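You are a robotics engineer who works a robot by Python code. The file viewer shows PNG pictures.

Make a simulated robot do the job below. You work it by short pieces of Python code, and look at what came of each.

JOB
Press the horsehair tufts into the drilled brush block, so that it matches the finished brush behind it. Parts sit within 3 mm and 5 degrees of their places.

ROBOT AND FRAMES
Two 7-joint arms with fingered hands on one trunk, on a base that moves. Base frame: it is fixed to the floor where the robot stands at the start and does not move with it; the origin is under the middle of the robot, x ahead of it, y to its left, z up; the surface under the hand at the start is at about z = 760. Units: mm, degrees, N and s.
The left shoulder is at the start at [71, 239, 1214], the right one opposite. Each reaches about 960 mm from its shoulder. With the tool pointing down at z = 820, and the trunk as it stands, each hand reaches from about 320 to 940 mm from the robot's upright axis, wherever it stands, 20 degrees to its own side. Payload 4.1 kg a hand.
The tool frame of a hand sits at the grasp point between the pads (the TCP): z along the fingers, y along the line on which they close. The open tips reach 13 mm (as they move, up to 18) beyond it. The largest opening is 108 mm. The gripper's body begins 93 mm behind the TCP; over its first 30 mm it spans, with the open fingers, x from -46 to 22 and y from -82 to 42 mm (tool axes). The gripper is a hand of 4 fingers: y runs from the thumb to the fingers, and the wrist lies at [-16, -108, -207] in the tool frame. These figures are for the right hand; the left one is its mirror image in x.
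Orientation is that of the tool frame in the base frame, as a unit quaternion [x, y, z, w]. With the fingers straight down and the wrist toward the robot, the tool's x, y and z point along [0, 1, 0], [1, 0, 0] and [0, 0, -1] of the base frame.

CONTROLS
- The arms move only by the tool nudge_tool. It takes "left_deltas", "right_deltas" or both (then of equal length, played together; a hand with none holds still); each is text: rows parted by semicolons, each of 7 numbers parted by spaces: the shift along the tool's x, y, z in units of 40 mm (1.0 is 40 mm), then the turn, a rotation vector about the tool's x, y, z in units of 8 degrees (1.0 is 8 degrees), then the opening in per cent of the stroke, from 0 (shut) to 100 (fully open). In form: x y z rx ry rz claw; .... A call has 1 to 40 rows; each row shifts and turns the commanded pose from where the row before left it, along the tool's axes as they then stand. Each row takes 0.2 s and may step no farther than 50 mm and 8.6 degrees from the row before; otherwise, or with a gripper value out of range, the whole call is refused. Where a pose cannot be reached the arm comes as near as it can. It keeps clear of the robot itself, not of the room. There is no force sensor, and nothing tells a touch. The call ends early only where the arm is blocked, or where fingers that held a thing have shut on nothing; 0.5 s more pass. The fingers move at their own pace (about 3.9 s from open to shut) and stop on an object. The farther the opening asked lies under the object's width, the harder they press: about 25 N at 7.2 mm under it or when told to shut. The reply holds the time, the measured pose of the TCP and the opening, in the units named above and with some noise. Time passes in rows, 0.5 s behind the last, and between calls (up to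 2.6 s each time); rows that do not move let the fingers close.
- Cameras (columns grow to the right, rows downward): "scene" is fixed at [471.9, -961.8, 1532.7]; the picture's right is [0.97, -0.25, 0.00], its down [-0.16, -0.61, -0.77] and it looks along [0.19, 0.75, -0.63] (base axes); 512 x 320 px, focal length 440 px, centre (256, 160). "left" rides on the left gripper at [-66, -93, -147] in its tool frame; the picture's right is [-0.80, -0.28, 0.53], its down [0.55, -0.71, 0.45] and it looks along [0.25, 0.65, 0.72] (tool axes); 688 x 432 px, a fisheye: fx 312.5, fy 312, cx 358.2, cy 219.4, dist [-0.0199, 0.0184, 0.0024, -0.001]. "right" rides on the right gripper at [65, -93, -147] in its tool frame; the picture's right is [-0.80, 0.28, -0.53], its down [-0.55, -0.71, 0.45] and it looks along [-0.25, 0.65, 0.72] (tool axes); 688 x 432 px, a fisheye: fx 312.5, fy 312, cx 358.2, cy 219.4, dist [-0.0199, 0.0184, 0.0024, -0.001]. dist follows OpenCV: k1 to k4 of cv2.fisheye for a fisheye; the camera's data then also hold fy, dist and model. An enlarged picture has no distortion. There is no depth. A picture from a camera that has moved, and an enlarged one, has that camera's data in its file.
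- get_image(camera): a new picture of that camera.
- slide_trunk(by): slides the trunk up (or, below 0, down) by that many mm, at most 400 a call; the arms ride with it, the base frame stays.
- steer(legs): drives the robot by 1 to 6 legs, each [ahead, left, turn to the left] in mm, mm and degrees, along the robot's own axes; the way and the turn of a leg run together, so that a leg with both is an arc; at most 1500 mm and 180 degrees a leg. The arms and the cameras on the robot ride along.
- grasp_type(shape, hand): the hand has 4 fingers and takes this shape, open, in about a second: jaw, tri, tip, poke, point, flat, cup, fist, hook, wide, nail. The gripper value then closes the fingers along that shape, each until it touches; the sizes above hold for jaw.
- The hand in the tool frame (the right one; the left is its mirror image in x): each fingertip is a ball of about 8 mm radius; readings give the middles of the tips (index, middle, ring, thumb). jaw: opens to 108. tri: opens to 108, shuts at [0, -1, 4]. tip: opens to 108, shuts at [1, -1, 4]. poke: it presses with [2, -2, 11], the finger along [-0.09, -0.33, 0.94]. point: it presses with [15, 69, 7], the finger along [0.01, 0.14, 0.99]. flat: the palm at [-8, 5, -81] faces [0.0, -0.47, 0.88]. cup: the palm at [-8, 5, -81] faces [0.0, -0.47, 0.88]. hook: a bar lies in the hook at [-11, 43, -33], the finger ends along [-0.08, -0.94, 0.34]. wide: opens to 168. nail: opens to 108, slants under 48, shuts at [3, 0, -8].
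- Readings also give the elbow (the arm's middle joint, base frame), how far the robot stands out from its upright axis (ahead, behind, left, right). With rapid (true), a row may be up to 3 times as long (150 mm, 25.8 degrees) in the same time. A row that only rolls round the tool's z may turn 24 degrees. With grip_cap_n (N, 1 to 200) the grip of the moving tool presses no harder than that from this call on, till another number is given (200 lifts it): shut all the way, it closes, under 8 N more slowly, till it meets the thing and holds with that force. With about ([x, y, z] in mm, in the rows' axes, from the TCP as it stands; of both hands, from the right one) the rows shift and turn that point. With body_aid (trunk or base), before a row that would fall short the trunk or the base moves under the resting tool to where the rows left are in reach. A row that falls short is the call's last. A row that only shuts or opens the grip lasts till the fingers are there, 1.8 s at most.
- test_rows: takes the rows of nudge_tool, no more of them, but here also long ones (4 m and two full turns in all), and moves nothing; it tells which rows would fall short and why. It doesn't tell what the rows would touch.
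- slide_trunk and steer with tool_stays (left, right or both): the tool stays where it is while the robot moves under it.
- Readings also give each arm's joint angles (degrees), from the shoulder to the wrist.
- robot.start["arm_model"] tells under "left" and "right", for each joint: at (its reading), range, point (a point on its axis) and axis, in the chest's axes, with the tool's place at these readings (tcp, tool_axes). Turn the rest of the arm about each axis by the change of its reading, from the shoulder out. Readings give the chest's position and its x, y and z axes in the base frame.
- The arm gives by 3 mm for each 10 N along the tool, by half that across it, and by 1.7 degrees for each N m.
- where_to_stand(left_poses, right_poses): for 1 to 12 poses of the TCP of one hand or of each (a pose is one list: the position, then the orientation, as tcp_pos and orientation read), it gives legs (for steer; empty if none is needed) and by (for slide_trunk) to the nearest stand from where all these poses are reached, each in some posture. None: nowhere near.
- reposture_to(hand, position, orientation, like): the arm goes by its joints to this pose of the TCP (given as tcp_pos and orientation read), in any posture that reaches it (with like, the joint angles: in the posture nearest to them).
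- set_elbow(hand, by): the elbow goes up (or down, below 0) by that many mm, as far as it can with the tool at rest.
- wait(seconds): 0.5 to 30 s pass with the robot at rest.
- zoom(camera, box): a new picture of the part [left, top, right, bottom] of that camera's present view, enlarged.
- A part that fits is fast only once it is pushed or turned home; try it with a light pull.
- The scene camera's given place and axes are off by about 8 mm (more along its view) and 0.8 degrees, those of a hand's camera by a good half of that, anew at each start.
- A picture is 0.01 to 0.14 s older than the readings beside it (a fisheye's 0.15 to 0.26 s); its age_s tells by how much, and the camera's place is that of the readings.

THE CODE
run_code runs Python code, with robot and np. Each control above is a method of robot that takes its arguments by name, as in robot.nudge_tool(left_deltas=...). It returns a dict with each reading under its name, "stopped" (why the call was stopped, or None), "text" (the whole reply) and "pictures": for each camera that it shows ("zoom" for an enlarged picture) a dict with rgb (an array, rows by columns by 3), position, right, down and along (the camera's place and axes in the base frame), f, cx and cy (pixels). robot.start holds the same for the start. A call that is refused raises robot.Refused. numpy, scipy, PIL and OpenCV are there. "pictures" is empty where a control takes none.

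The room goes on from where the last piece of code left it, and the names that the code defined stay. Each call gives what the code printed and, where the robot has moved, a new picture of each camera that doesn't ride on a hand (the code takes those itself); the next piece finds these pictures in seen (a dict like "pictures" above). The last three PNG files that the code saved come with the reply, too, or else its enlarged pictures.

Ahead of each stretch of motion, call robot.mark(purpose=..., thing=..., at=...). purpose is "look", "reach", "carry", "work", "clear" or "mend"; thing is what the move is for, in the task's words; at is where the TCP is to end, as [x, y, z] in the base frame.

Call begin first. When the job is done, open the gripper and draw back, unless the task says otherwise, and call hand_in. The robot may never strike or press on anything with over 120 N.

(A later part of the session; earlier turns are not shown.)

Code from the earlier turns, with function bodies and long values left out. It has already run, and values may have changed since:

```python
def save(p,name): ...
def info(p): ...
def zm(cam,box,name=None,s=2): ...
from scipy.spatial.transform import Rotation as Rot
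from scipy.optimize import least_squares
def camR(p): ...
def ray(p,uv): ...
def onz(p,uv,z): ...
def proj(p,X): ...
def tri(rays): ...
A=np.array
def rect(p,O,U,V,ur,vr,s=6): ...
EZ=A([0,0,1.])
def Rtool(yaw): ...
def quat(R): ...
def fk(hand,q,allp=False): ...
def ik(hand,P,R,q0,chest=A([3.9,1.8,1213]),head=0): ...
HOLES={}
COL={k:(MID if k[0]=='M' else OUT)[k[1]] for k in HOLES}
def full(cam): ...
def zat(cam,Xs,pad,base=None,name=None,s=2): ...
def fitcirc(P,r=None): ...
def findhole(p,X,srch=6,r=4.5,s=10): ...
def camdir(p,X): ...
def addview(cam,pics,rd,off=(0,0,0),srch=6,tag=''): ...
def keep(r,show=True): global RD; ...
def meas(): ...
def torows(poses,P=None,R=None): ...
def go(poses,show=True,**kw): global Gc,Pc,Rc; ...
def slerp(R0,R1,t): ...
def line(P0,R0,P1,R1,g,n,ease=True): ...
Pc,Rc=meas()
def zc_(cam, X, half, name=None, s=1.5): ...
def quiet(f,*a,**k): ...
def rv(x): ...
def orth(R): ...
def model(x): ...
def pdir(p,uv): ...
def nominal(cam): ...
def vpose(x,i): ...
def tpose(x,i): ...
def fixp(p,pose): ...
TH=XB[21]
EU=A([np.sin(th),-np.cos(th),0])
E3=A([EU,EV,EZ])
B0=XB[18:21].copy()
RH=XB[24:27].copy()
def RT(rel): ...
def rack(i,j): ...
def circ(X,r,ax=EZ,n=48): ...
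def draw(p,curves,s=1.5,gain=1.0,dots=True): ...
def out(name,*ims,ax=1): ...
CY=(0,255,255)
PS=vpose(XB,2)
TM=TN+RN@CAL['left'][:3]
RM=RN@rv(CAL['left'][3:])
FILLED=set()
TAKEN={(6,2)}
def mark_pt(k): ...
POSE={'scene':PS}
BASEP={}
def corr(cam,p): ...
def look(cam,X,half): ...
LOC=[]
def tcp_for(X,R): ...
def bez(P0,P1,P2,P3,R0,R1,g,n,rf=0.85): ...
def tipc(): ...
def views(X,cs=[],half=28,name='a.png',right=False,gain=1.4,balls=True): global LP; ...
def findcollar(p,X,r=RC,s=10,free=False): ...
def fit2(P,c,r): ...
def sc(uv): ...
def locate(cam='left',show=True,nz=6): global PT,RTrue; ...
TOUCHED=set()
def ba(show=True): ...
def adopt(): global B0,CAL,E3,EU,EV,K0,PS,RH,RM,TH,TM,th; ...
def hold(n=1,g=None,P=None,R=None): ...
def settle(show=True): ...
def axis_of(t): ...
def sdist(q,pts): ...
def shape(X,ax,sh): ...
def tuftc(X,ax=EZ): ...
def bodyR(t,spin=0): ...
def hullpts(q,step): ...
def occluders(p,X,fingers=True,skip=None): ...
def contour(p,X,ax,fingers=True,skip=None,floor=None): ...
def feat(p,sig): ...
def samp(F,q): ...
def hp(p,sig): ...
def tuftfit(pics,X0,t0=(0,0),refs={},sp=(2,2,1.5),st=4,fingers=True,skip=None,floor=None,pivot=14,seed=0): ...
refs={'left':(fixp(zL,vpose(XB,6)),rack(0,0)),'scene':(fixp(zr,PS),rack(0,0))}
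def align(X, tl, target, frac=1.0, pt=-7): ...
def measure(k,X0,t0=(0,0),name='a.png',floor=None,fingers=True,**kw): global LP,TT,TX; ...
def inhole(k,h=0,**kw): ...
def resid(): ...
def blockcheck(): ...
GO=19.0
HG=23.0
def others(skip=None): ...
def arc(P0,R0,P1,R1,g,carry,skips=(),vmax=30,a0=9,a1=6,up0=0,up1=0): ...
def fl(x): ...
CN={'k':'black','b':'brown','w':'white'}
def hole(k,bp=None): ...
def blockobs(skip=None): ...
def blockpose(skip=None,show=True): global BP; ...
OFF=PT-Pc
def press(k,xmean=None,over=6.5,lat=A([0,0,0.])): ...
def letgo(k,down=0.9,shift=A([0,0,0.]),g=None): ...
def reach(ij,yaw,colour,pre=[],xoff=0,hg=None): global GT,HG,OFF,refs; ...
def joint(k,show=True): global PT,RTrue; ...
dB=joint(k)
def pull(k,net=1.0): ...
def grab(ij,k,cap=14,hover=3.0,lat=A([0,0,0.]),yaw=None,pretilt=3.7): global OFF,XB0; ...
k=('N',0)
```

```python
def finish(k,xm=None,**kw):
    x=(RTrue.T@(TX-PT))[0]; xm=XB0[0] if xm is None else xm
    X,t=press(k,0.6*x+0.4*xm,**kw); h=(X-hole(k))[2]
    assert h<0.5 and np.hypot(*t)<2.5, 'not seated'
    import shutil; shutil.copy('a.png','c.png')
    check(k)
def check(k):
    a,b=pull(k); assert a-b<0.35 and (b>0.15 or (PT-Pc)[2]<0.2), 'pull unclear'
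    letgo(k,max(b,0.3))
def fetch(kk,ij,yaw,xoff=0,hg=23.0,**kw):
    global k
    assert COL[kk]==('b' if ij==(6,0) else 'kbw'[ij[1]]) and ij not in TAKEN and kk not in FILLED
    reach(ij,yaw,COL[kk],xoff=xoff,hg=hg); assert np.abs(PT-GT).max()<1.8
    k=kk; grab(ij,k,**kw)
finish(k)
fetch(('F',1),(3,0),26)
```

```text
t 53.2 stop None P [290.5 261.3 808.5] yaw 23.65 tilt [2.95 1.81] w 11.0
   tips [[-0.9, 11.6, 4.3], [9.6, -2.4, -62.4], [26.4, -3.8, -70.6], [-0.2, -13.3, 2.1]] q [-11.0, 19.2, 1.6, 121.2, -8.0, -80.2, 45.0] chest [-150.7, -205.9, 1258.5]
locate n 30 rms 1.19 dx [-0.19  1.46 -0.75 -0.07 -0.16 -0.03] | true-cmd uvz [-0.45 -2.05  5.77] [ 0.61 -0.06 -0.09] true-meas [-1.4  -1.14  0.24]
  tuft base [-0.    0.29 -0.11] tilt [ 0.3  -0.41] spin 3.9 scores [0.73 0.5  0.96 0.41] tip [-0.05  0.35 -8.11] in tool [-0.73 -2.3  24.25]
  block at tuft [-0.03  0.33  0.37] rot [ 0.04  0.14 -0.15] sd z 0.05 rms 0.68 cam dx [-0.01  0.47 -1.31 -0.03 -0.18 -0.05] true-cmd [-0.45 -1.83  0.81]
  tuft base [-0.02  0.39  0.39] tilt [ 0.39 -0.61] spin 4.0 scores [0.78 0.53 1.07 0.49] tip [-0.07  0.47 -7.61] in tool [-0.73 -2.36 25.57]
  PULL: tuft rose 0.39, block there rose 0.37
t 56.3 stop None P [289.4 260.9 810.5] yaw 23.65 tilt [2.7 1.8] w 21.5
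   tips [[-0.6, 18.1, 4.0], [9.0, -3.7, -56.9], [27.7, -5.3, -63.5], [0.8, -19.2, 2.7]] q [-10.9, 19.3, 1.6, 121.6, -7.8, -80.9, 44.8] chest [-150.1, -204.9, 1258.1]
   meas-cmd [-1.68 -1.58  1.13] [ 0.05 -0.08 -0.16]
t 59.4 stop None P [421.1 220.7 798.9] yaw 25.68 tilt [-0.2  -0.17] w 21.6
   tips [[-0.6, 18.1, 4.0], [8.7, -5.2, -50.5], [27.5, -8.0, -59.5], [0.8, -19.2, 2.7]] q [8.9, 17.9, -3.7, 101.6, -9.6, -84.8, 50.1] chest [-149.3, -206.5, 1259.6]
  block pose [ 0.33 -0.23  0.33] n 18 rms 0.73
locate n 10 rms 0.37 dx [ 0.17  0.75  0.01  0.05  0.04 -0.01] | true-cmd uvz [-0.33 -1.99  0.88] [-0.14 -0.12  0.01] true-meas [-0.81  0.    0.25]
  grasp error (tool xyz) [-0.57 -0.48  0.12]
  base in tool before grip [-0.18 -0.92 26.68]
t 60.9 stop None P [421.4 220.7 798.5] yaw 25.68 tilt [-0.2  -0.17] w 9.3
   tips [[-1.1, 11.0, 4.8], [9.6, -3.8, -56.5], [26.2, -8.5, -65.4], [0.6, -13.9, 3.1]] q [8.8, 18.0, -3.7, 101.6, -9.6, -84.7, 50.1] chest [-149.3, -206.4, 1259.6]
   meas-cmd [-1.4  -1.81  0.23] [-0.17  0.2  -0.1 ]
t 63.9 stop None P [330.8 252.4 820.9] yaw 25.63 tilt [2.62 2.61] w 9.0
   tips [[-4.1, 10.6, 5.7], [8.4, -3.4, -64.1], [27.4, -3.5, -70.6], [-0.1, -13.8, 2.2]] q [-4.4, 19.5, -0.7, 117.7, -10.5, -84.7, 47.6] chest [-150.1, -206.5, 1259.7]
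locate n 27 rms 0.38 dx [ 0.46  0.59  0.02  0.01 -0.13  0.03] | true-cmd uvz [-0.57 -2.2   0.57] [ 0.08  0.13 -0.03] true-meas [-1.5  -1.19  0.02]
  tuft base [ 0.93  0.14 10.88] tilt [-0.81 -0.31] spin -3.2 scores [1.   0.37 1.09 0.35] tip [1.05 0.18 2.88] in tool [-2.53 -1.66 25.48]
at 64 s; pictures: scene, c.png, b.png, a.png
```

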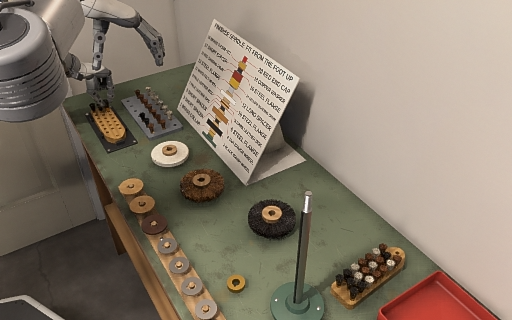

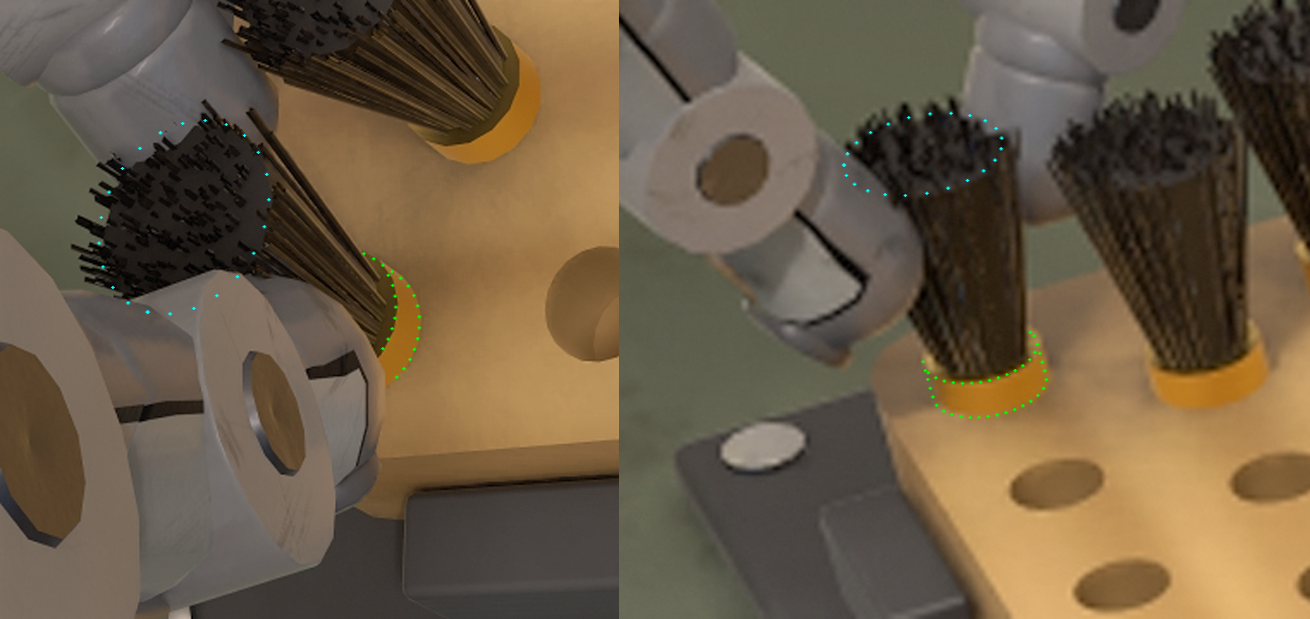

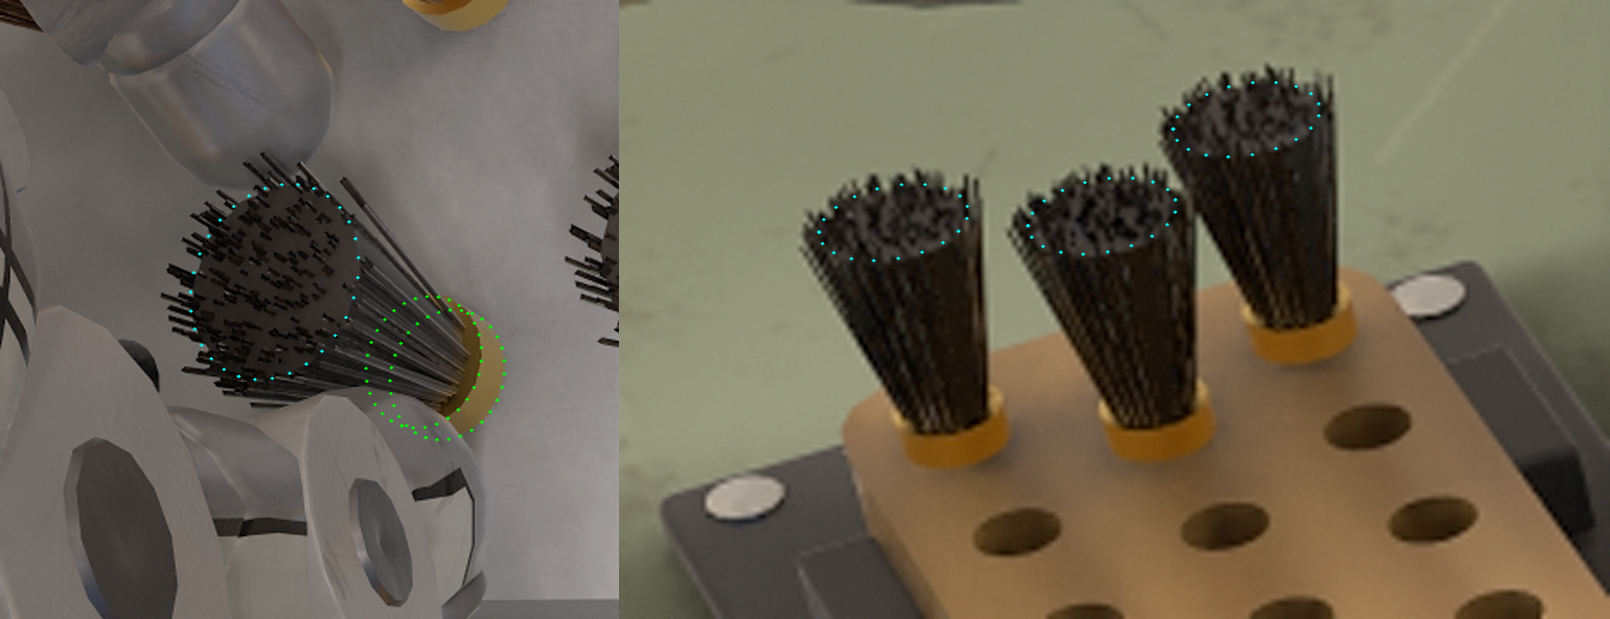

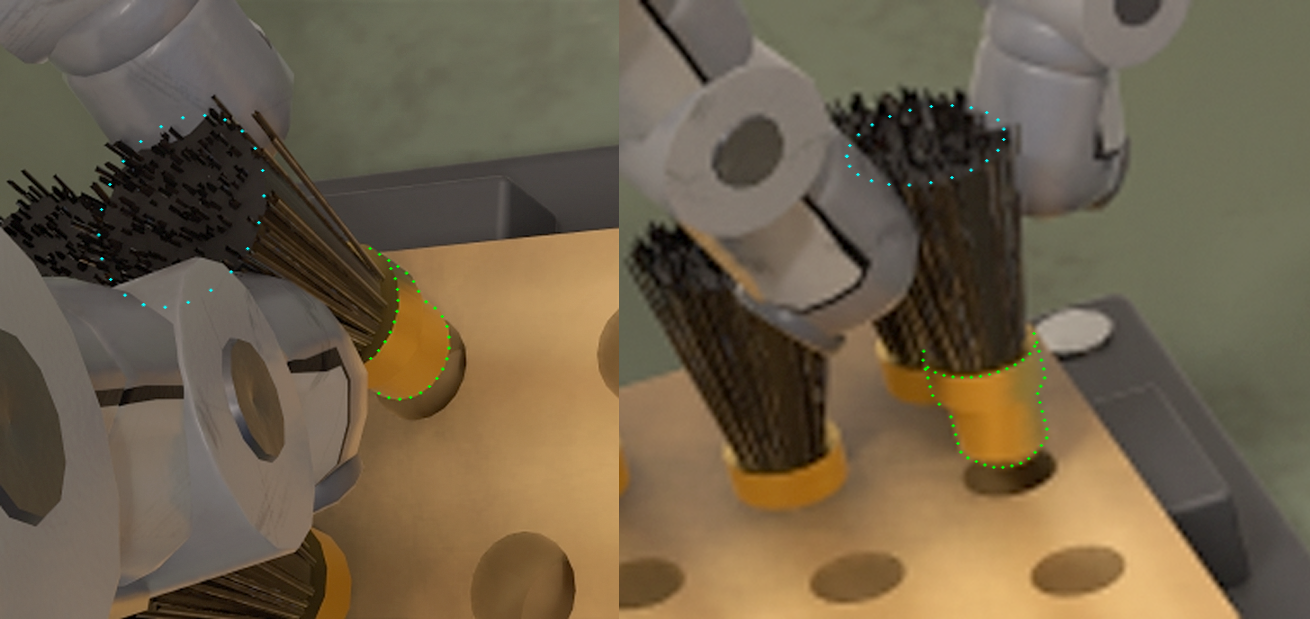

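```python
def reach(ij,yaw,colour,pre=[],xoff=0,hg=None):
    global OFF,refs,GT,HG,PRE
    if hg: HG=hg
    pre=pre or PRE; PRE=[]
    R1=RT(yaw); OFF=A([-0.72+0.016*yaw,-1.85,0.85])@E3
    GT=tcp_for(rack(*ij)+HG*EZ,R1)-xoff*R1[:,0]
    robot.mark(purpose='reach',thing=CN[colour]+' horsehair tuft',at=fl(GT))
    P0,R0_=(pre[-1][0],pre[-1][1]) if pre else (Pc,Rc)
    r=go(pre+arc(P0,R0_,GT-OFF,R1,GO,False,up0=17 if not pre else 4,up1=15),False); assert not r['stopped']
    keep(robot.wait(seconds=0.5),False); blockpose(); locate(); OFF=PT-Pc
    print('  grasp error (tool xyz)',R1.T@(PT-GT))
    refs={'left':(look('left',rack(*ij)+22*EZ,20),rack(*ij)),'scene':(look('scene',rack(*ij)+22*EZ,24),rack(*ij))}
    p=look('scene',np.mean([hole(kk) for kk in FILLED],0)+12*EZ,30+1.5*len(FILLED))
    out('b.png',draw(refs['left'][0],tuftc(rack(*ij))[:3],.8,1.4),draw(p,[(circ(hole(kk)+27*EZ,7.4,n=20),CY) for kk in FILLED],1.72,1.3))
PRE=[]
finish(k)
fetch(('N',1),(4,0),-24)
```

```text
t 66.5 stop None P [330.9 252.7 808.2] yaw 25.61 tilt [2.47 3.42] w 9.8
   tips [[-4.9, 11.0, 4.7], [8.4, -3.4, -64.1], [27.4, -3.5, -70.6], [-0.4, -13.2, 3.4]] q [-4.6, 19.0, -1.2, 115.5, -11.7, -82.5, 48.0] chest [-151.4, -207.0, 1258.8]
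locate n 27 rms 1.14 dx [-0.95  0.36  0.42 -0.01 -0.18  0.01] | true-cmd uvz [-0.36 -1.51  5.72] [ 0.53 -0.06 -0.11] true-meas [-1.16 -0.47  0.52]
  tuft base [ 0.02  0.34 -0.12] tilt [1.34 1.9 ] spin -2.1 scores [0.69 0.41 0.99 0.26] tip [-0.16  0.08 -8.12] in tool [-1.53 -1.94 24.24]
  block at tuft [-0.08  0.58  0.05] rot [ 0.25  0.08 -0.32] sd z 0.05 rms 0.71 cam dx [-0.58  1.46  0.03 -0.1  -0.17 -0.02] true-cmd [-0.9  -1.27  0.14]
  tuft base [-0.05  0.62  0.14] tilt [0.99 1.03] spin -2.4 scores [0.78 0.45 1.08 0.36] tip [-0.19  0.47 -7.85] in tool [-2.05 -2.03 25.11]
  PULL: tuft rose 0.14, block there rose 0.05
t 69.6 stop None P [331.3 251.6 810.2] yaw 25.61 tilt [2.13 3.2 ] w 23.3
   tips [[-1.2, 17.8, 3.7], [8.6, -5.0, -55.1], [27.0, -6.8, -61.6], [0.4, -17.7, 2.5]] q [-4.5, 19.1, -1.1, 116.0, -11.5, -83.2, 47.8] chest [-150.4, -206.2, 1257.7]
   meas-cmd [-0.34 -2.17  0.78] [-0.02  0.02 -0.11]
  block pose [ 0.13 -0.33 -0.19] n 17 rms 1.08
locate n 15 rms 0.94 dx [-1.05  0.57 -1.19  0.06 -0.14  0.1 ] | true-cmd uvz [-0.6  -2.13  1.12] [ 0.26 -0.11 -0.01] true-meas [-1.03 -0.62  1.34]
  grasp error (tool xyz) [-0.57 -0.05 -0.27]
  base in tool before grip [ 0.37 -1.08 27.06]
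t 74.0 stop None P [432.3 187.7 798.2] yaw -24.29 tilt [ 0.08 -0.09] w 14.5
   tips [[-1.3, 12.8, 4.2], [9.5, -3.7, -55.6], [27.3, -7.0, -65.2], [-0.1, -13.4, 2.3]] q [6.3, 33.7, -8.8, 106.2, 27.7, -67.8, 12.4] chest [-149.9, -205.9, 1258.0]
   meas-cmd [-1.31 -0.87 -0.22] [-0.09 -0.08 -0.06]
Traceback (most recent call last):
  File "code47", line 18, in <module>
    fetch(('N',1),(4,0),-24)
    ~~~~~^^^^^^^^^^^^^^^^^^^
  File "code46", line 15, in fetch
    k=kk; grab(ij,k,**kw)
          ~~~~^^^^^^^^^^^
  File "code45", line 14, in grab
    r=go(pre+[(P0,Rc,0)],grip_cap_n=cap); assert not r['stopped'] and 6<RD['left_width']<14
                                                 ^^^^^^^^^^^^^^^^^^^^^^^^^^^^^^^^^^^^^^^^^^
AssertionError
at 74 s; pictures: scene, a.png, c.png, b.png
```

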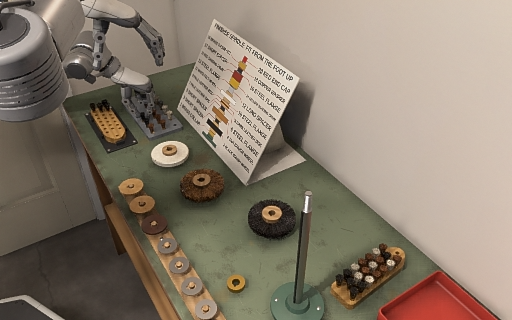

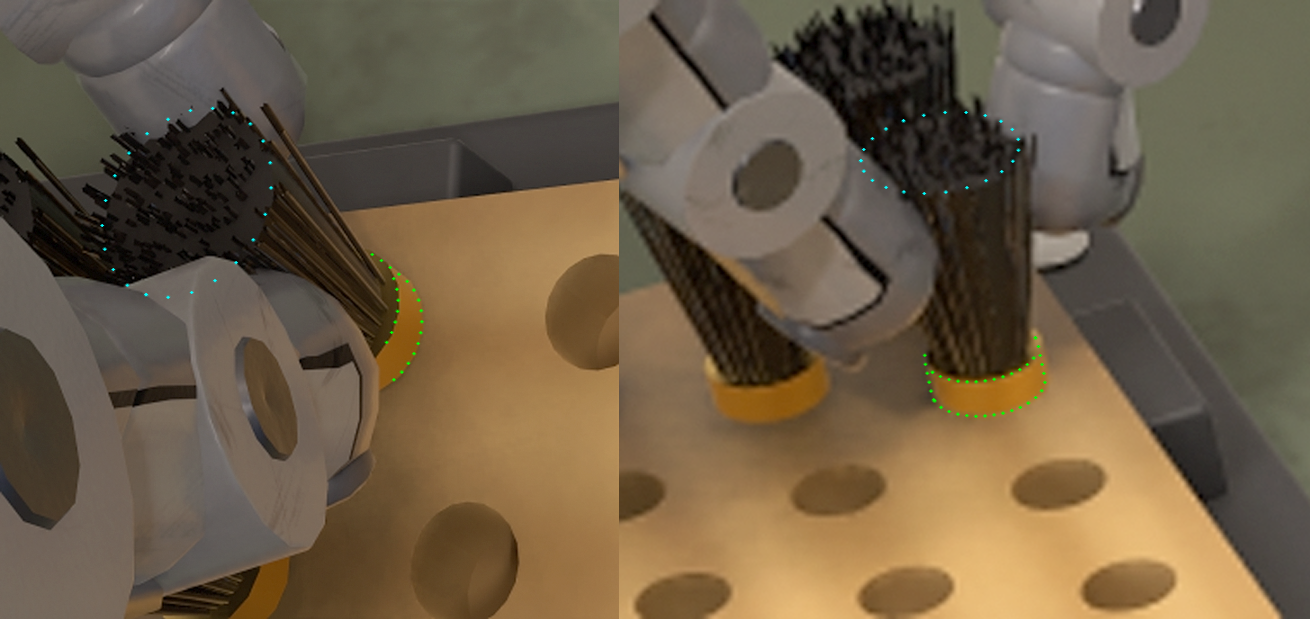

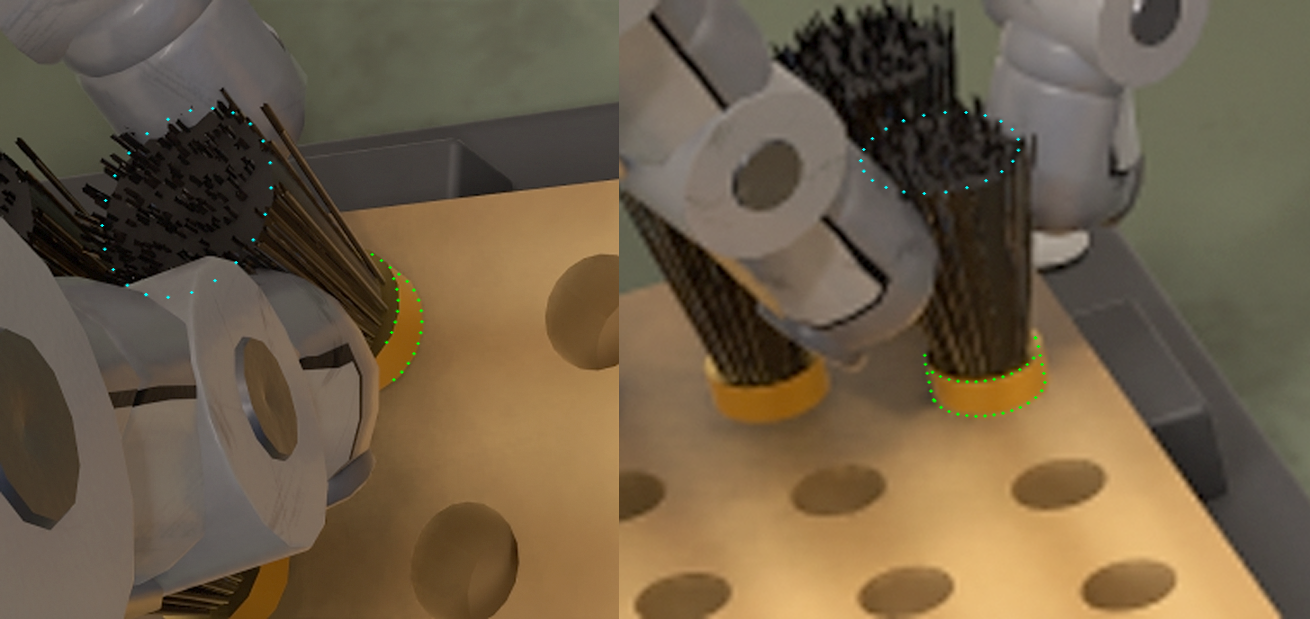

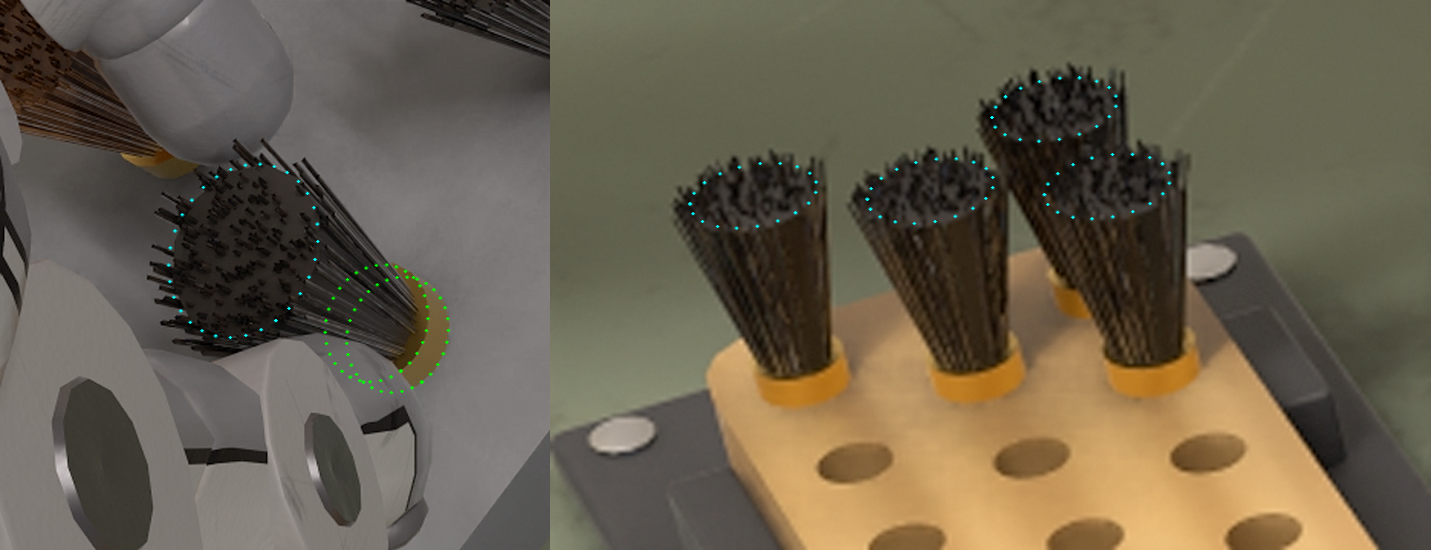

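```python
def gap(): t=RD['left_fingertips']; return t[0][1]-t[3][1]
def carry(ij,k,hover=3.0,lat=A([0,0,0.]),yaw=None,pretilt=3.7):
    R1=(Rc if yaw is None else RT(yaw))@rv([-pretilt,0,0])
    T=hole(k)+(8+hover)*EZ+lat-R1@XB0
    robot.mark(purpose='carry',thing=CN[COL[k]]+' horsehair tuft',at=fl(T-(hover+2)*EZ))
    r=go(arc(Pc,Rc,T-OFF+A([.3,.25,.1])@E3,R1,0,True,skips=(ij,),a0=6,up0=13,up1=8),False); assert not r['stopped']
    TAKEN.add(ij); settle()
    a=RTrue@rv([pretilt,0,0])@[0,0,-1]
    measure(k,PT+RTrue@XB0,np.degrees(E3[:2]@a))
def grab(ij,k,cap=14,**kw):
    global OFF,XB0
    TOUCHED.add(ij); e=GT-PT; e[2]=0; pre=[]
    P0=Pc.copy()
    if np.linalg.norm(e)>0.8: P0=Pc+e; pre=[(P0,Rc,GO)]
    XB0=RTrue.T@(rack(*ij)-(PT+P0-Pc)); print('  base in tool before grip',XB0); XB0=XB0+[-1.1,-.8,-1.0]
    r=go(pre+[(P0,Rc,0)],False,grip_cap_n=cap); print('  grip',RD['left_width'],gap()); assert not r['stopped'] and 21<gap()<28.5
    carry(ij,k,**kw)
def letgo(k,down=0.9,g=None):
    robot.mark(purpose='clear',thing=CN[COL[k]]+' horsehair tuft',at=fl(PT+20*EZ))
    g=g or GO; P=Pc-down*EZ
    r=go([(P,Rc,0),(P,Rc,g)],False); FILLED.add(k); print('  open',RD['left_width'],gap())
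    assert gap()>30
def finish(k,xm=None,**kw):
    x=(RTrue.T@(TX-PT))[0]; xm=XB0[0] if xm is None else xm
    X,t=press(k,0.7*x+0.3*xm,**kw); h=(X-hole(k))[2]
    assert h<0.5 and np.hypot(*t)<2.5, 'not seated'
    check(k)
pull.__defaults__=(1.2,)
locate(); X_,t_=measure(k,rack(4,0)+.5*EZ,floor=RH[2],sp=(.4,.4,1),pivot=0,name='b.png'); print(E3@(X_-rack(4,0)))
assert np.hypot(*t_)<6
carry((4,0),k)
```

```text
locate n 14 rms 0.93 dx [-0.95  0.64 -1.27  0.03 -0.12  0.1 ] | true-cmd uvz [-0.6  -2.09  0.98] [ 0.23 -0.12 -0.  ] true-meas [-1.03 -0.58  1.2 ]
  tuft base [ 91.3  112.36 -10.91] tilt [1.47 2.47] spin -4.6 scores [0.71 0.58 0.73 0.55] tip [ 91.09 112.01 -18.9 ] in tool [-0.07 -1.22 25.8 ]
[ 0.35 -0.29  1.13]
t 77.2 stop None P [297.  241.8 822.2] yaw -24.20 tilt [ 3.69 -0.69] w 14.4
   tips [[-1.3, 12.8, 4.2], [8.7, -2.5, -63.5], [26.7, -3.8, -71.8], [-0.1, -13.4, 2.3]] q [-16.4, 38.5, 2.7, 124.3, 33.6, -62.4, 8.9] chest [-150.8, -205.6, 1258.0]
locate n 24 rms 0.69 dx [-0.77 -0.31  0.32  0.13 -0.09  0.04] | true-cmd uvz [-0.33 -1.24  0.91] [-0.03 -0.07  0.11] true-meas [-0.41 -0.   -0.69]
  tuft base [ 0.19  1.78 11.24] tilt [ 0.04 -0.61] spin -5.4 scores [0.82 0.49 1.2  0.46] tip [0.19 1.86 3.25] in tool [-0.09 -1.12 25.74]
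at 77 s; pictures: scene, b.png, a.png
```

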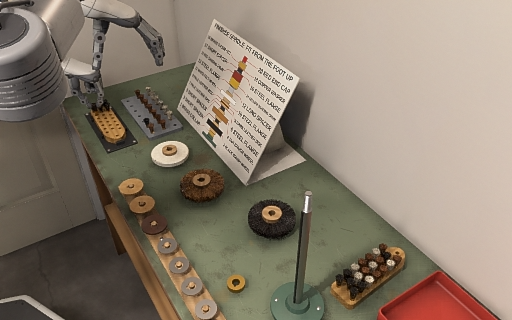

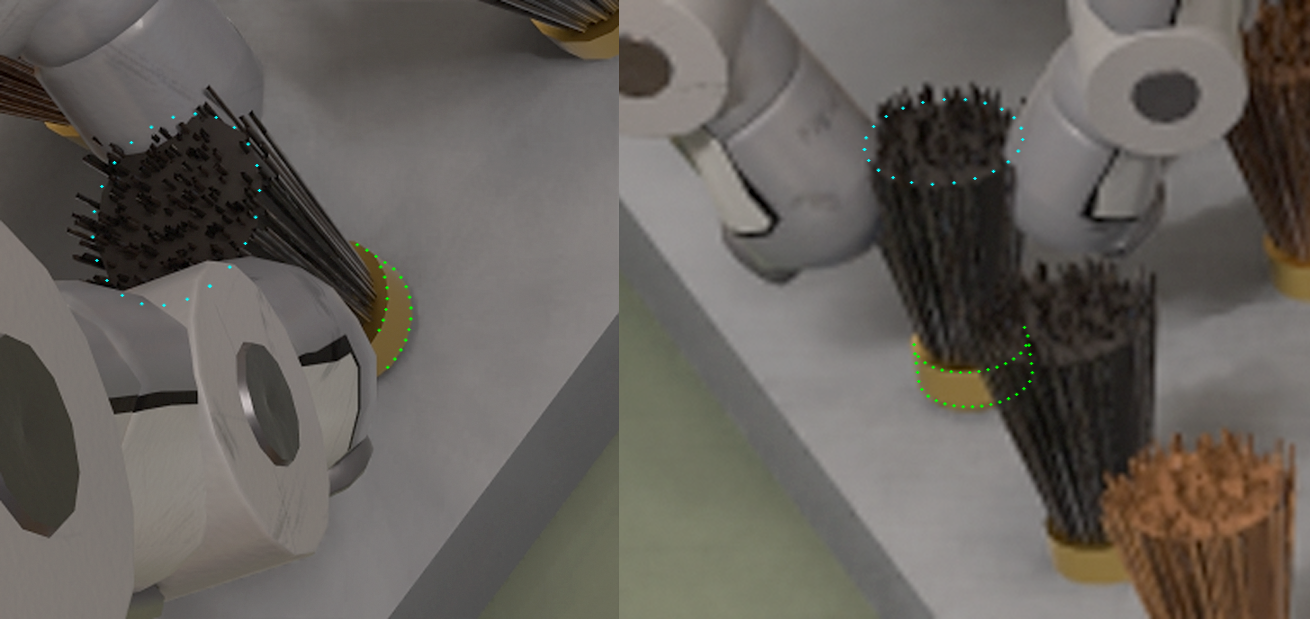

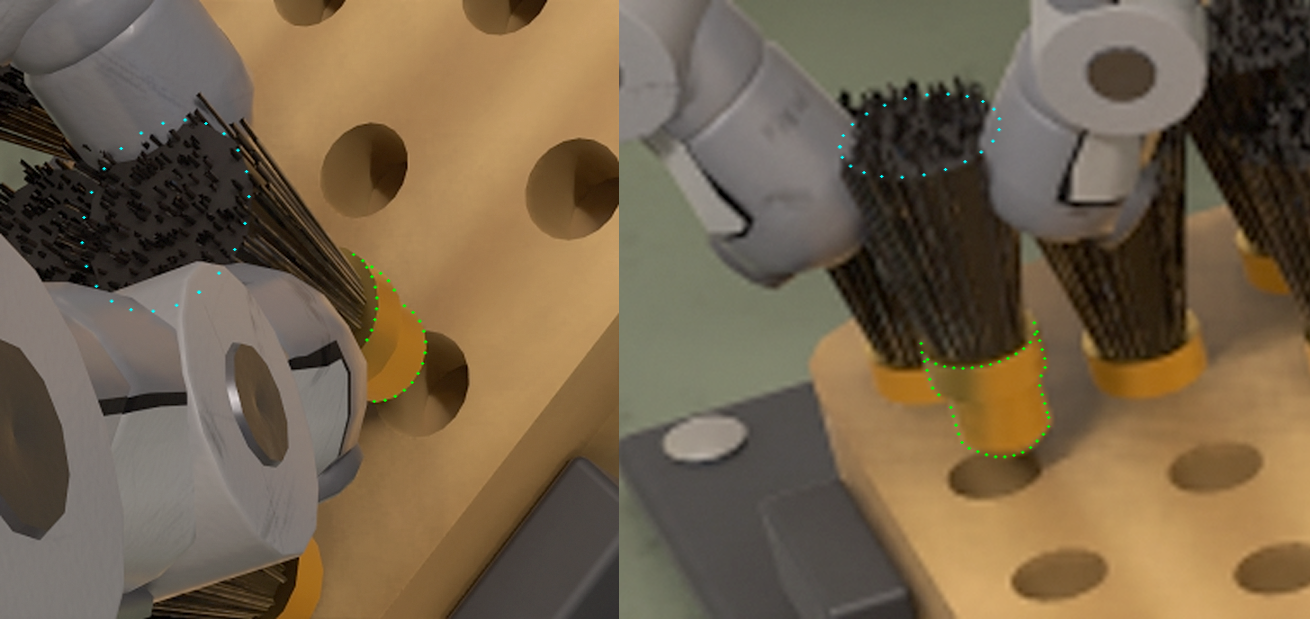

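```python
finish(k)
fetch(('M',1),(0,2),-20,xoff=2.3,hg=24.3) if False else None
def fetch(kk,ij,yaw,xoff=0.4,hg=23.0,pyaw=None,**kw):
    global k
    assert COL[kk]==('b' if ij==(6,0) else 'kbw'[ij[1]]) and ij not in TAKEN and kk not in FILLED
    reach(ij,yaw,COL[kk],xoff=xoff,hg=hg); assert np.abs(PT-GT).max()<1.8
    k=kk; grab(ij,k,yaw=pyaw,**kw)
fetch(('M',1),(0,2),-20,xoff=2.3,hg=24.3,pyaw=7,hover=4)
def clear_(k):
    ax=axis_of(TT)
    for n,t in zip(('index','thumb'),tipc()):
        rel=E3@(bodyR(TT).T@(t-TX)); ds=[np.hypot(*(rel[:2]-(A(HOLES[kk])-HOLES[k]))) for kk in FILLED]
        print('  ',n,'rel. tuft',rel,'nearest neighbour axis %.1f'%min(ds))
clear_(k)
```

```text
t 79.8 stop None P [296.3 242.5 808.7] yaw -24.21 tilt [ 3.46 -0.44] w 14.5
   tips [[-1.3, 12.8, 4.2], [8.7, -2.5, -63.5], [26.7, -3.8, -71.8], [-0.1, -13.4, 2.3]] q [-16.4, 38.0, 1.9, 122.7, 33.1, -61.1, 8.2] chest [-151.0, -206.1, 1259.0]
locate n 23 rms 0.81 dx [-0.59  0.04  1.1   0.07  0.02  0.09] | true-cmd uvz [-0.93 -1.2   6.18] [0.37 0.21 0.15] true-meas [-0.51 -0.93  0.34]
  tuft base [-0.04  0.01 -0.07] tilt [-1.25  0.81] spin -5.1 scores [0.74 0.45 1.02 0.39] tip [ 0.14 -0.1  -8.06] in tool [-0.99 -0.98 24.58]
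  block at tuft [-0.5  -0.48  0.69] rot [-0.57  0.1   0.27] sd z 0.05 rms 0.55 cam dx [-0.87  1.02  0.1  -0.06  0.01  0.05] true-cmd [-1.31 -1.33  0.48]
  tuft base [-0.54 -0.37  0.62] tilt [-1.01  0.9 ] spin -5.4 scores [0.78 0.46 1.03 0.37] tip [-0.4  -0.5  -7.37] in tool [-0.85 -1.21 25.56]
  PULL: tuft rose 0.62, block there rose 0.69
  open 19.9 33.3
  block pose [-0.46 -0.65  0.03] n 16 rms 0.76
locate n 19 rms 0.50 dx [ 0.2   0.41 -1.12  0.07 -0.07 -0.05] | true-cmd uvz [-1.35 -0.95  0.15] [-0.17 -0.09 -0.24] true-meas [ 0.34  0.03 -2.12]
  grasp error (tool xyz) [0.6  0.74 0.7 ]
  base in tool before grip [ 2.17 -0.95 27.4 ]
  grip 13.2 23.3
t 91.1 stop None P [317.  233.8 824.3] yaw 6.63 tilt [3.12 1.67] w 11.4
   tips [[-1.8, 13.2, 3.9], [9.1, -3.7, -64.0], [27.3, -4.0, -71.3], [-0.7, -10.9, 3.0]] q [-10.2, 27.7, -3.1, 123.6, 3.0, -76.7, 38.4] chest [-150.4, -205.5, 1257.6]
locate n 27 rms 0.49 dx [-0.06  0.41  0.12 -0.02 -0.04  0.01] | true-cmd uvz [-0.83 -2.06  1.11] [-0.03  0.19 -0.08] true-meas [-2.1  -0.72 -0.28]
  tuft base [-0.32  0.19 14.31] tilt [1.19 1.2 ] spin 27.0 scores [0.49 0.42 1.26 0.29] tip [-0.49  0.02  6.32] in tool [ 1.98 -0.5  25.23]
   index rel. tuft [ 1.88 12.2  22.46] nearest neighbour axis 13.9
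   thumb rel. tuft [  3.71 -11.85  21.34] nearest neighbour axis 15.7
at 91 s; pictures: scene, b.png, a.png
```

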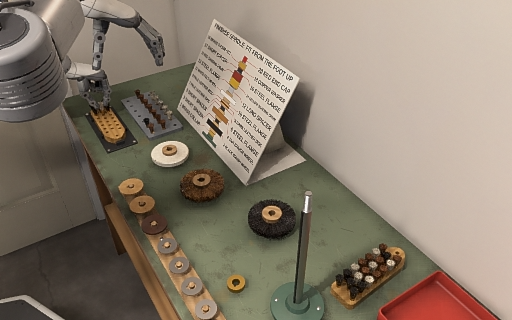

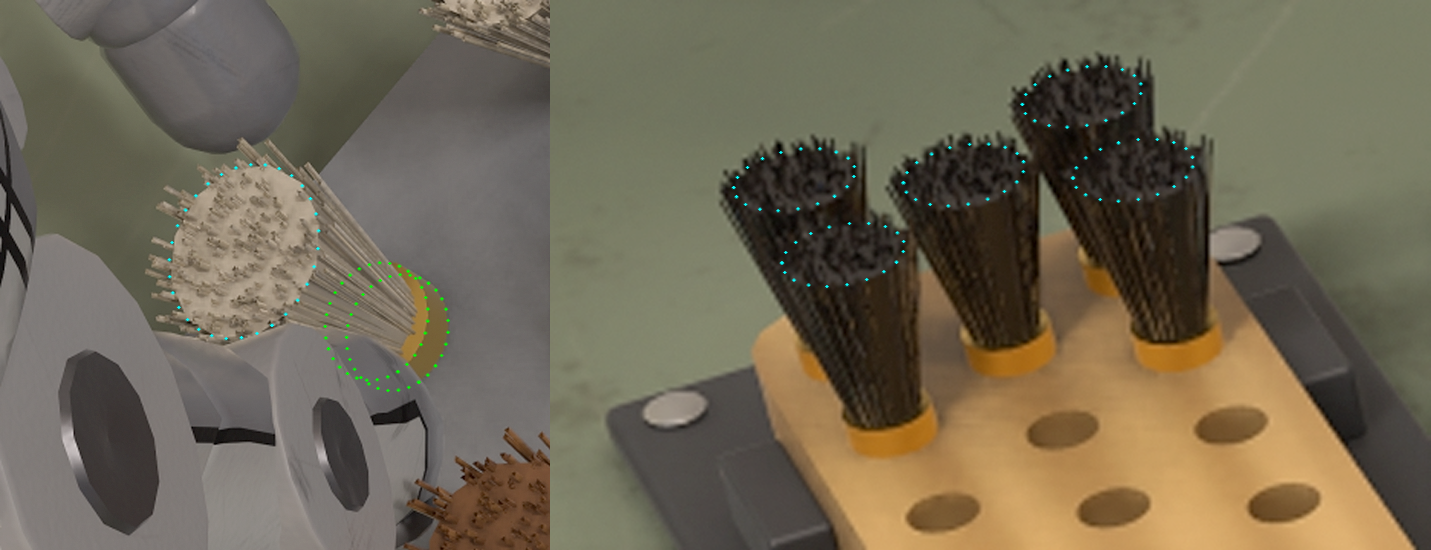

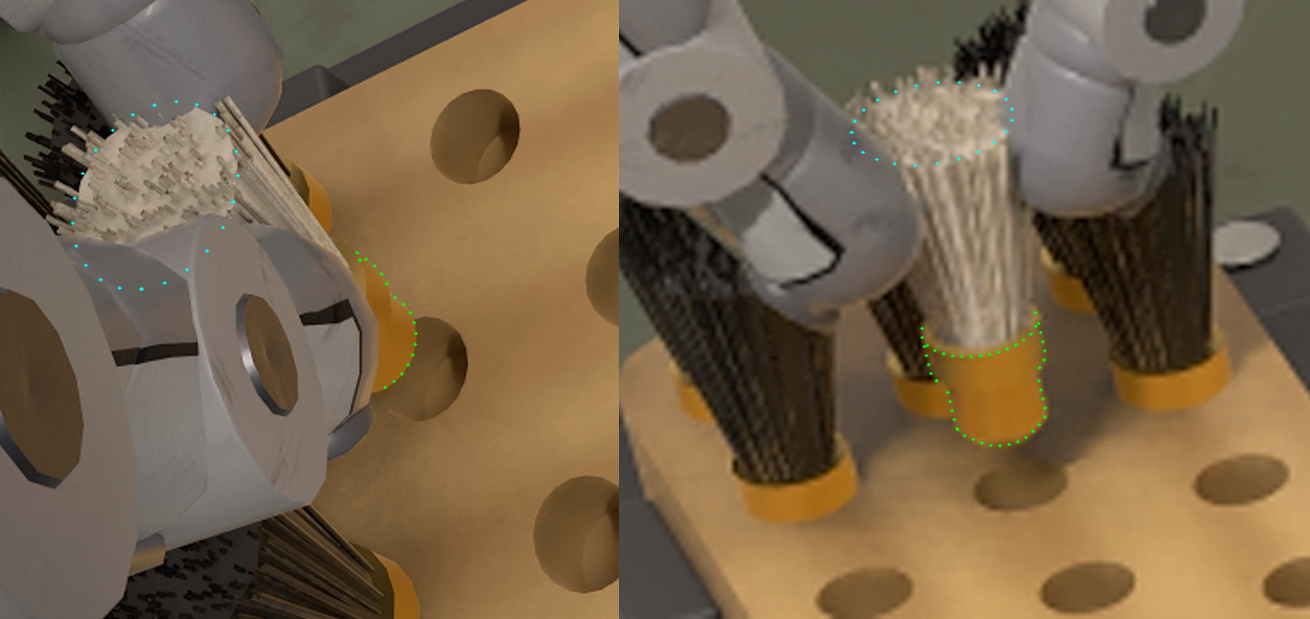

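```python
SPIN=0.
_bodyR=bodyR
def tuftfit(pics,X0,t0=(0,0),refs={},sp=(2,2,1.5),st=4,fingers=True,skip=None,floor=None,pivot=14,seed=0,spin=None):
    rng=np.random.default_rng(seed); prior=np.r_[sp,st,st,8]; x=np.r_[0,0,0,t0,SPIN if spin is None else spin]; xp=x.copy(); C0=X0+pivot*axis_of(t0)
    def pose(x): R=bodyR(x[3:5],x[5]); return C0+x[:3]@E3-pivot*R[:,2],R
    def poses(xs):
        ax=EZ+np.tan(np.radians(xs[:,3:5]))@E3[:2]; ax/=np.linalg.norm(ax,axis=1)[:,None]
        w=np.cross(EZ,ax); n=np.linalg.norm(w,axis=1)[:,None]+1e-12
        R=(Rot.from_rotvec(w/n*np.arcsin(n))*Rot.from_rotvec(np.radians(xs[:,5:6])*EZ)).as_matrix(); return C0+xs[:,:3]@E3-pivot*ax,R
    cov=np.diag(prior**2)
    for stage,(blur,its) in enumerate([(0.55,9),(0.3,7),(0.14,9)]):
        X,R=pose(x); terms=[]
        for cam,p in pics.items():
            P,N,mm=contour(p,X,R[:,2],fingers,skip,floor)
            if len(P)>5: terms.append(('e',p,(P-X)@R,N,feat(p,max(0.8,blur*mm))))
            if cam in refs:
                pr,Xr=refs[cam]; g=np.mgrid[-7.5:7.6:.4,-7.5:7.6:.4].reshape(2,-1).T; g=g[np.hypot(*g.T)<7.5]; b=np.c_[g,np.full(len(g),27.5)]
                Pw=X+b@R.T; q=proj(p,Pw); ok=np.ones(len(q),bool)
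                for h in occluders(p,X,fingers,skip): ok&=sdist(h,q)>0.8*mm
                if fingers: ok&=np.linalg.norm(Pw-tipc()[0]-3*EZ,axis=1)>9
                mr=pr['f']/((Xr-pr['position'])@pr['along']); bl=max(blur*.7,0.2 if cam=='left' else .3)
                if ok.sum()>100:
                    v=samp(hp(pr,bl*mr),proj(pr,Xr+b[ok])[None])[0]; v=v-v.mean(); terms.append(('t',p,b[ok],v/np.linalg.norm(v),hp(p,bl*mm)))
        def score(xs,parts=False):
            Xs,Rs=poses(xs); o=[]
            for kind,p,b,N,F in terms:
                W=Xs[:,None]+np.einsum('nij,mj->nmi',Rs,b); v=samp(F,proj(p,W.reshape(-1,3)).reshape(len(xs),-1,2))
                if kind=='e':
                    g=np.linalg.norm(v[...,:2]*N[None,:,:1]+v[...,2:]*N[None,:,1:],axis=2); o.append((g/(g+0.5)).sum(1)/60)
                else:
                    v=v-v.mean(1,keepdims=True); o.append(0.6*(v@N)/(np.linalg.norm(v,axis=1)+1e-6))
            return A(o)[:,0] if parts else sum(o)-0.01*(((xs-xp)/prior)**2).sum(1)
        if stage: cov=cov+np.diag((prior*(0.2 if stage==1 else 0.08))**2)
        for it in range(its):
            n=2500 if (stage==0 and it<3) else 500
            xs=rng.multivariate_normal(x,cov,n); xs[0]=x; e=xs[np.argsort(-score(xs))[:40]]
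            cov=0.75*np.cov(e.T)*1.3+0.15*cov; x=e.mean(0)
    X,R=pose(x)
    return X,x[3:5],x[5],score(x[None],True)
SPIN=27.; X1=TX.copy()
measure(k,TX,TT,seed=3,name=None); assert np.linalg.norm(TX-X1)<0.5
press(k); clear_(k)
```

```text
tuft base [-0.38  0.19 14.26] tilt [1.25 1.26] spin 28.2 scores [0.49 0.43 1.27 0.3 ] tip [-0.56  0.02  6.26] in tool [ 2.04 -0.48 25.29]
t 93.7 stop None P [316.6 233.6 807.2] yaw 6.59 tilt [4.78 0.87] w 13.4
   tips [[-0.9, 13.1, 3.1], [9.1, -3.7, -64.0], [27.3, -4.0, -71.3], [-1.2, -10.0, 2.8]] q [-11.6, 26.4, -2.9, 121.4, 2.3, -71.5, 38.3] chest [-150.6, -207.7, 1258.4]
locate n 23 rms 0.50 dx [-1.31  0.39 -0.61  0.09 -0.11  0.02] | true-cmd uvz [ 0.26 -1.68  6.04] [ 0.18  0.1  -0.17] true-meas [-1.25 -0.64  1.01]
  tuft base [0.02 0.15 0.05] tilt [ 0.97 -0.26] spin 32.0 scores [0.4  1.07 0.25] tip [-0.11  0.19 -7.95] in tool [ 3.14 -0.53 23.63]
   index rel. tuft [ 1.75 12.23 21.7 ] nearest neighbour axis 13.8
   thumb rel. tuft [  4.85 -10.61  20.15] nearest neighbour axis 17.3
at 94 s; pictures: scene, a.png
```

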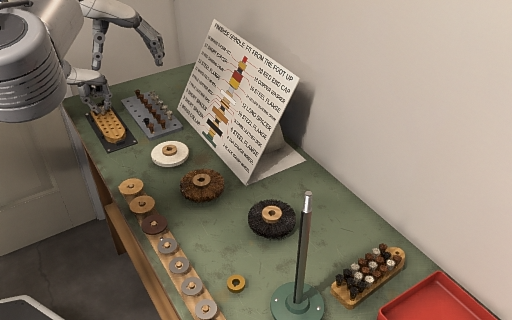

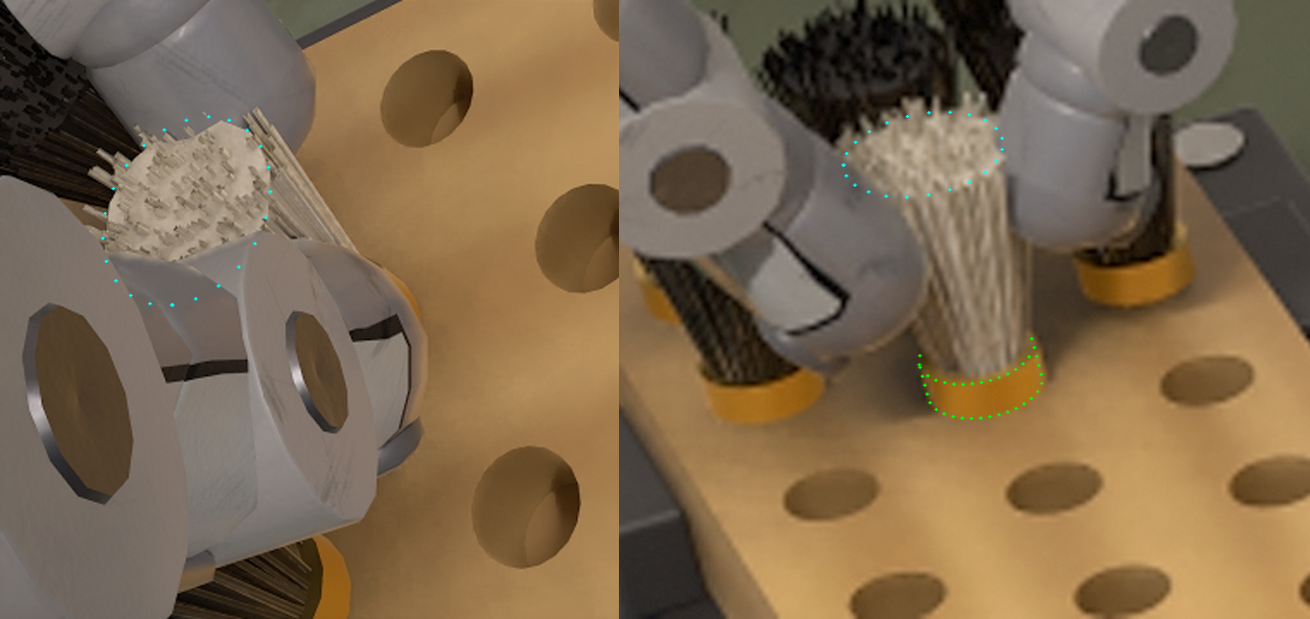

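```python
def letgo(k,down=0.9,g=None):
    global PRE
    robot.mark(purpose='clear',thing=CN[COL[k]]+' horsehair tuft',at=fl(PT+20*EZ))
    mid=k[0]=='M'; g=14 if mid else GO; P=Pc-down*EZ
    r=go([(P,Rc,0),(P,Rc,g)],False); FILLED.add(k); print('  open',RD['left_width'],gap(),RD['left_fingertips'])
    if mid: PRE=[(P+2.2*EU+2.5*EZ,Rc,g),(P+3*EU+11*EZ,Rc,GO)]
    assert gap()>(28 if mid else 30)
_carry=carry
def carry(ij,k,hover=3.0,lat=A([0,0,0.]),yaw=None,pretilt=3.7):
    global SPIN
    SPIN=0. if yaw is None else yaw-(np.degrees(np.arctan2(Rc[1,1],Rc[0,1]))-TH)
    _carry(ij,k,hover,lat,yaw,pretilt)
check(k)
fetch(('F',2),(1,2),24)
```

```text
block at tuft [-0.25  0.31  0.19] rot [-0.08 -0.37 -0.11] sd z 0.05 rms 0.91 cam dx [-1.54  1.28  0.39 -0.18  0.16 -0.16] true-cmd [-0.29 -1.3   0.85]
  tuft base [-0.23  0.29  0.46] tilt [ 0.18 -0.52] spin 33.3 scores [0.32 0.41 1.08 0.22] tip [-0.25  0.36 -7.54] in tool [ 2.96 -0.64 25.25]
  PULL: tuft rose 0.46, block there rose 0.19
  open 13.5 26.8 [[-0.7, 13.8, 4.1], [9.1, -3.7, -64.0], [27.3, -4.0, -71.3], [0.0, -13.0, 3.3]]
Traceback (most recent call last):
  File "code51", line 14, in <module>
    check(k)
    ~~~~~^^^
  File "code46", line 10, in check
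    letgo(k,max(b,0.3))
    ~~~~~^^^^^^^^^^^^^^
  File "code51", line 8, in letgo
    assert gap()>(28 if mid else 30)
           ^^^^^^^^^^^^^^^^^^^^^^^^^
AssertionError
at 96 s; pictures: scene, 535_zoom.png, 536_zoom.png, 537_zoom.png
```

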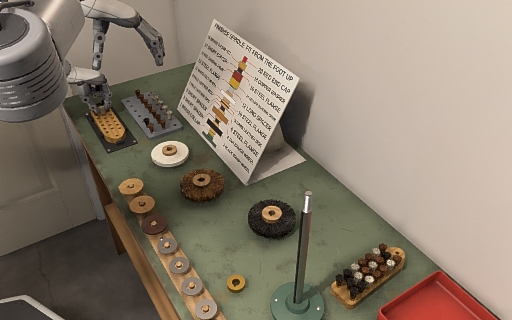

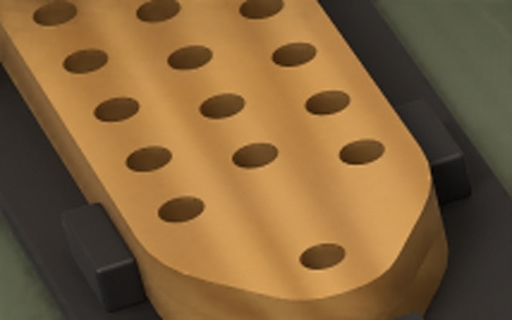

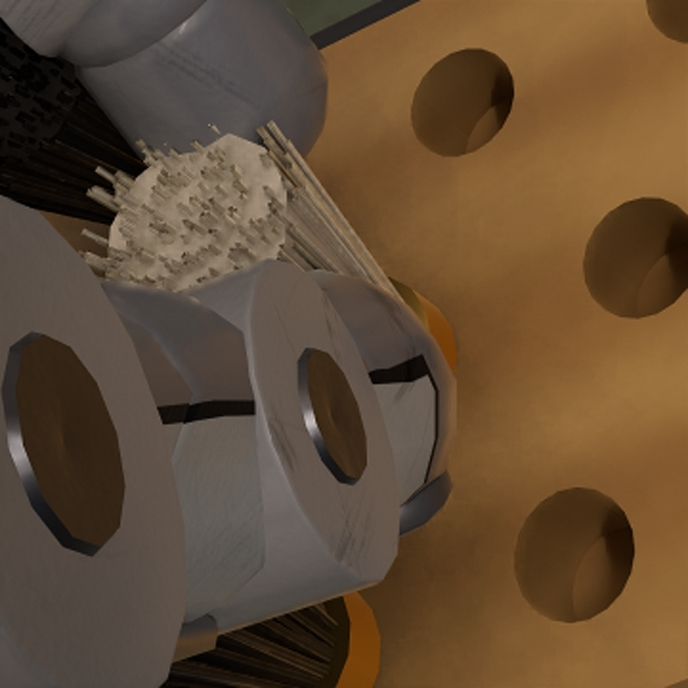

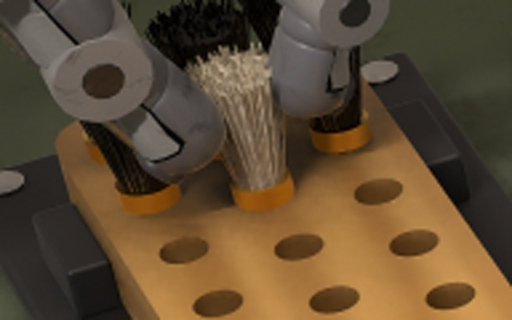

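```python
keep(robot.wait(seconds=0.5)); blockpose(); locate(); inhole(k,0); print(gap())
for n,t in zip(('index','thumb'),tipc()): print(n,E3@(t-hole(k)))
```

```text
t 96.4 stop None P [315.6 233.8 810.4] yaw 6.69 tilt [4.66 0.68] w 13.4
   tips [[-1.2, 14.8, 3.3], [9.1, -3.7, -64.0], [27.3, -4.0, -71.3], [0.1, -13.7, 3.0]] q [-11.6, 26.5, -2.8, 122.0, 2.5, -72.3, 38.3] chest [-149.8, -206.2, 1257.5]
  block pose [-0.44 -0.52 -0.05] n 15 rms 0.67
locate n 27 rms 0.42 dx [-1.96  0.55 -0.23  0.06 -0.07 -0.07] | true-cmd uvz [-0.16 -1.67  1.04] [-0.21  0.11 -0.09] true-meas [-1.17  0.25 -0.25]
  tuft base [-0.01 -0.11  0.17] tilt [-0.03 -1.01] spin 32.3 scores [0.38 0.46 1.1  0.29] tip [-0.    0.03 -7.83] in tool [ 2.76 -0.64 25.45]
28.5
index [ 1.78 13.82 23.57]
thumb [  3.95 -14.56  21.55]
at 96 s; pictures: scene, a.png
```

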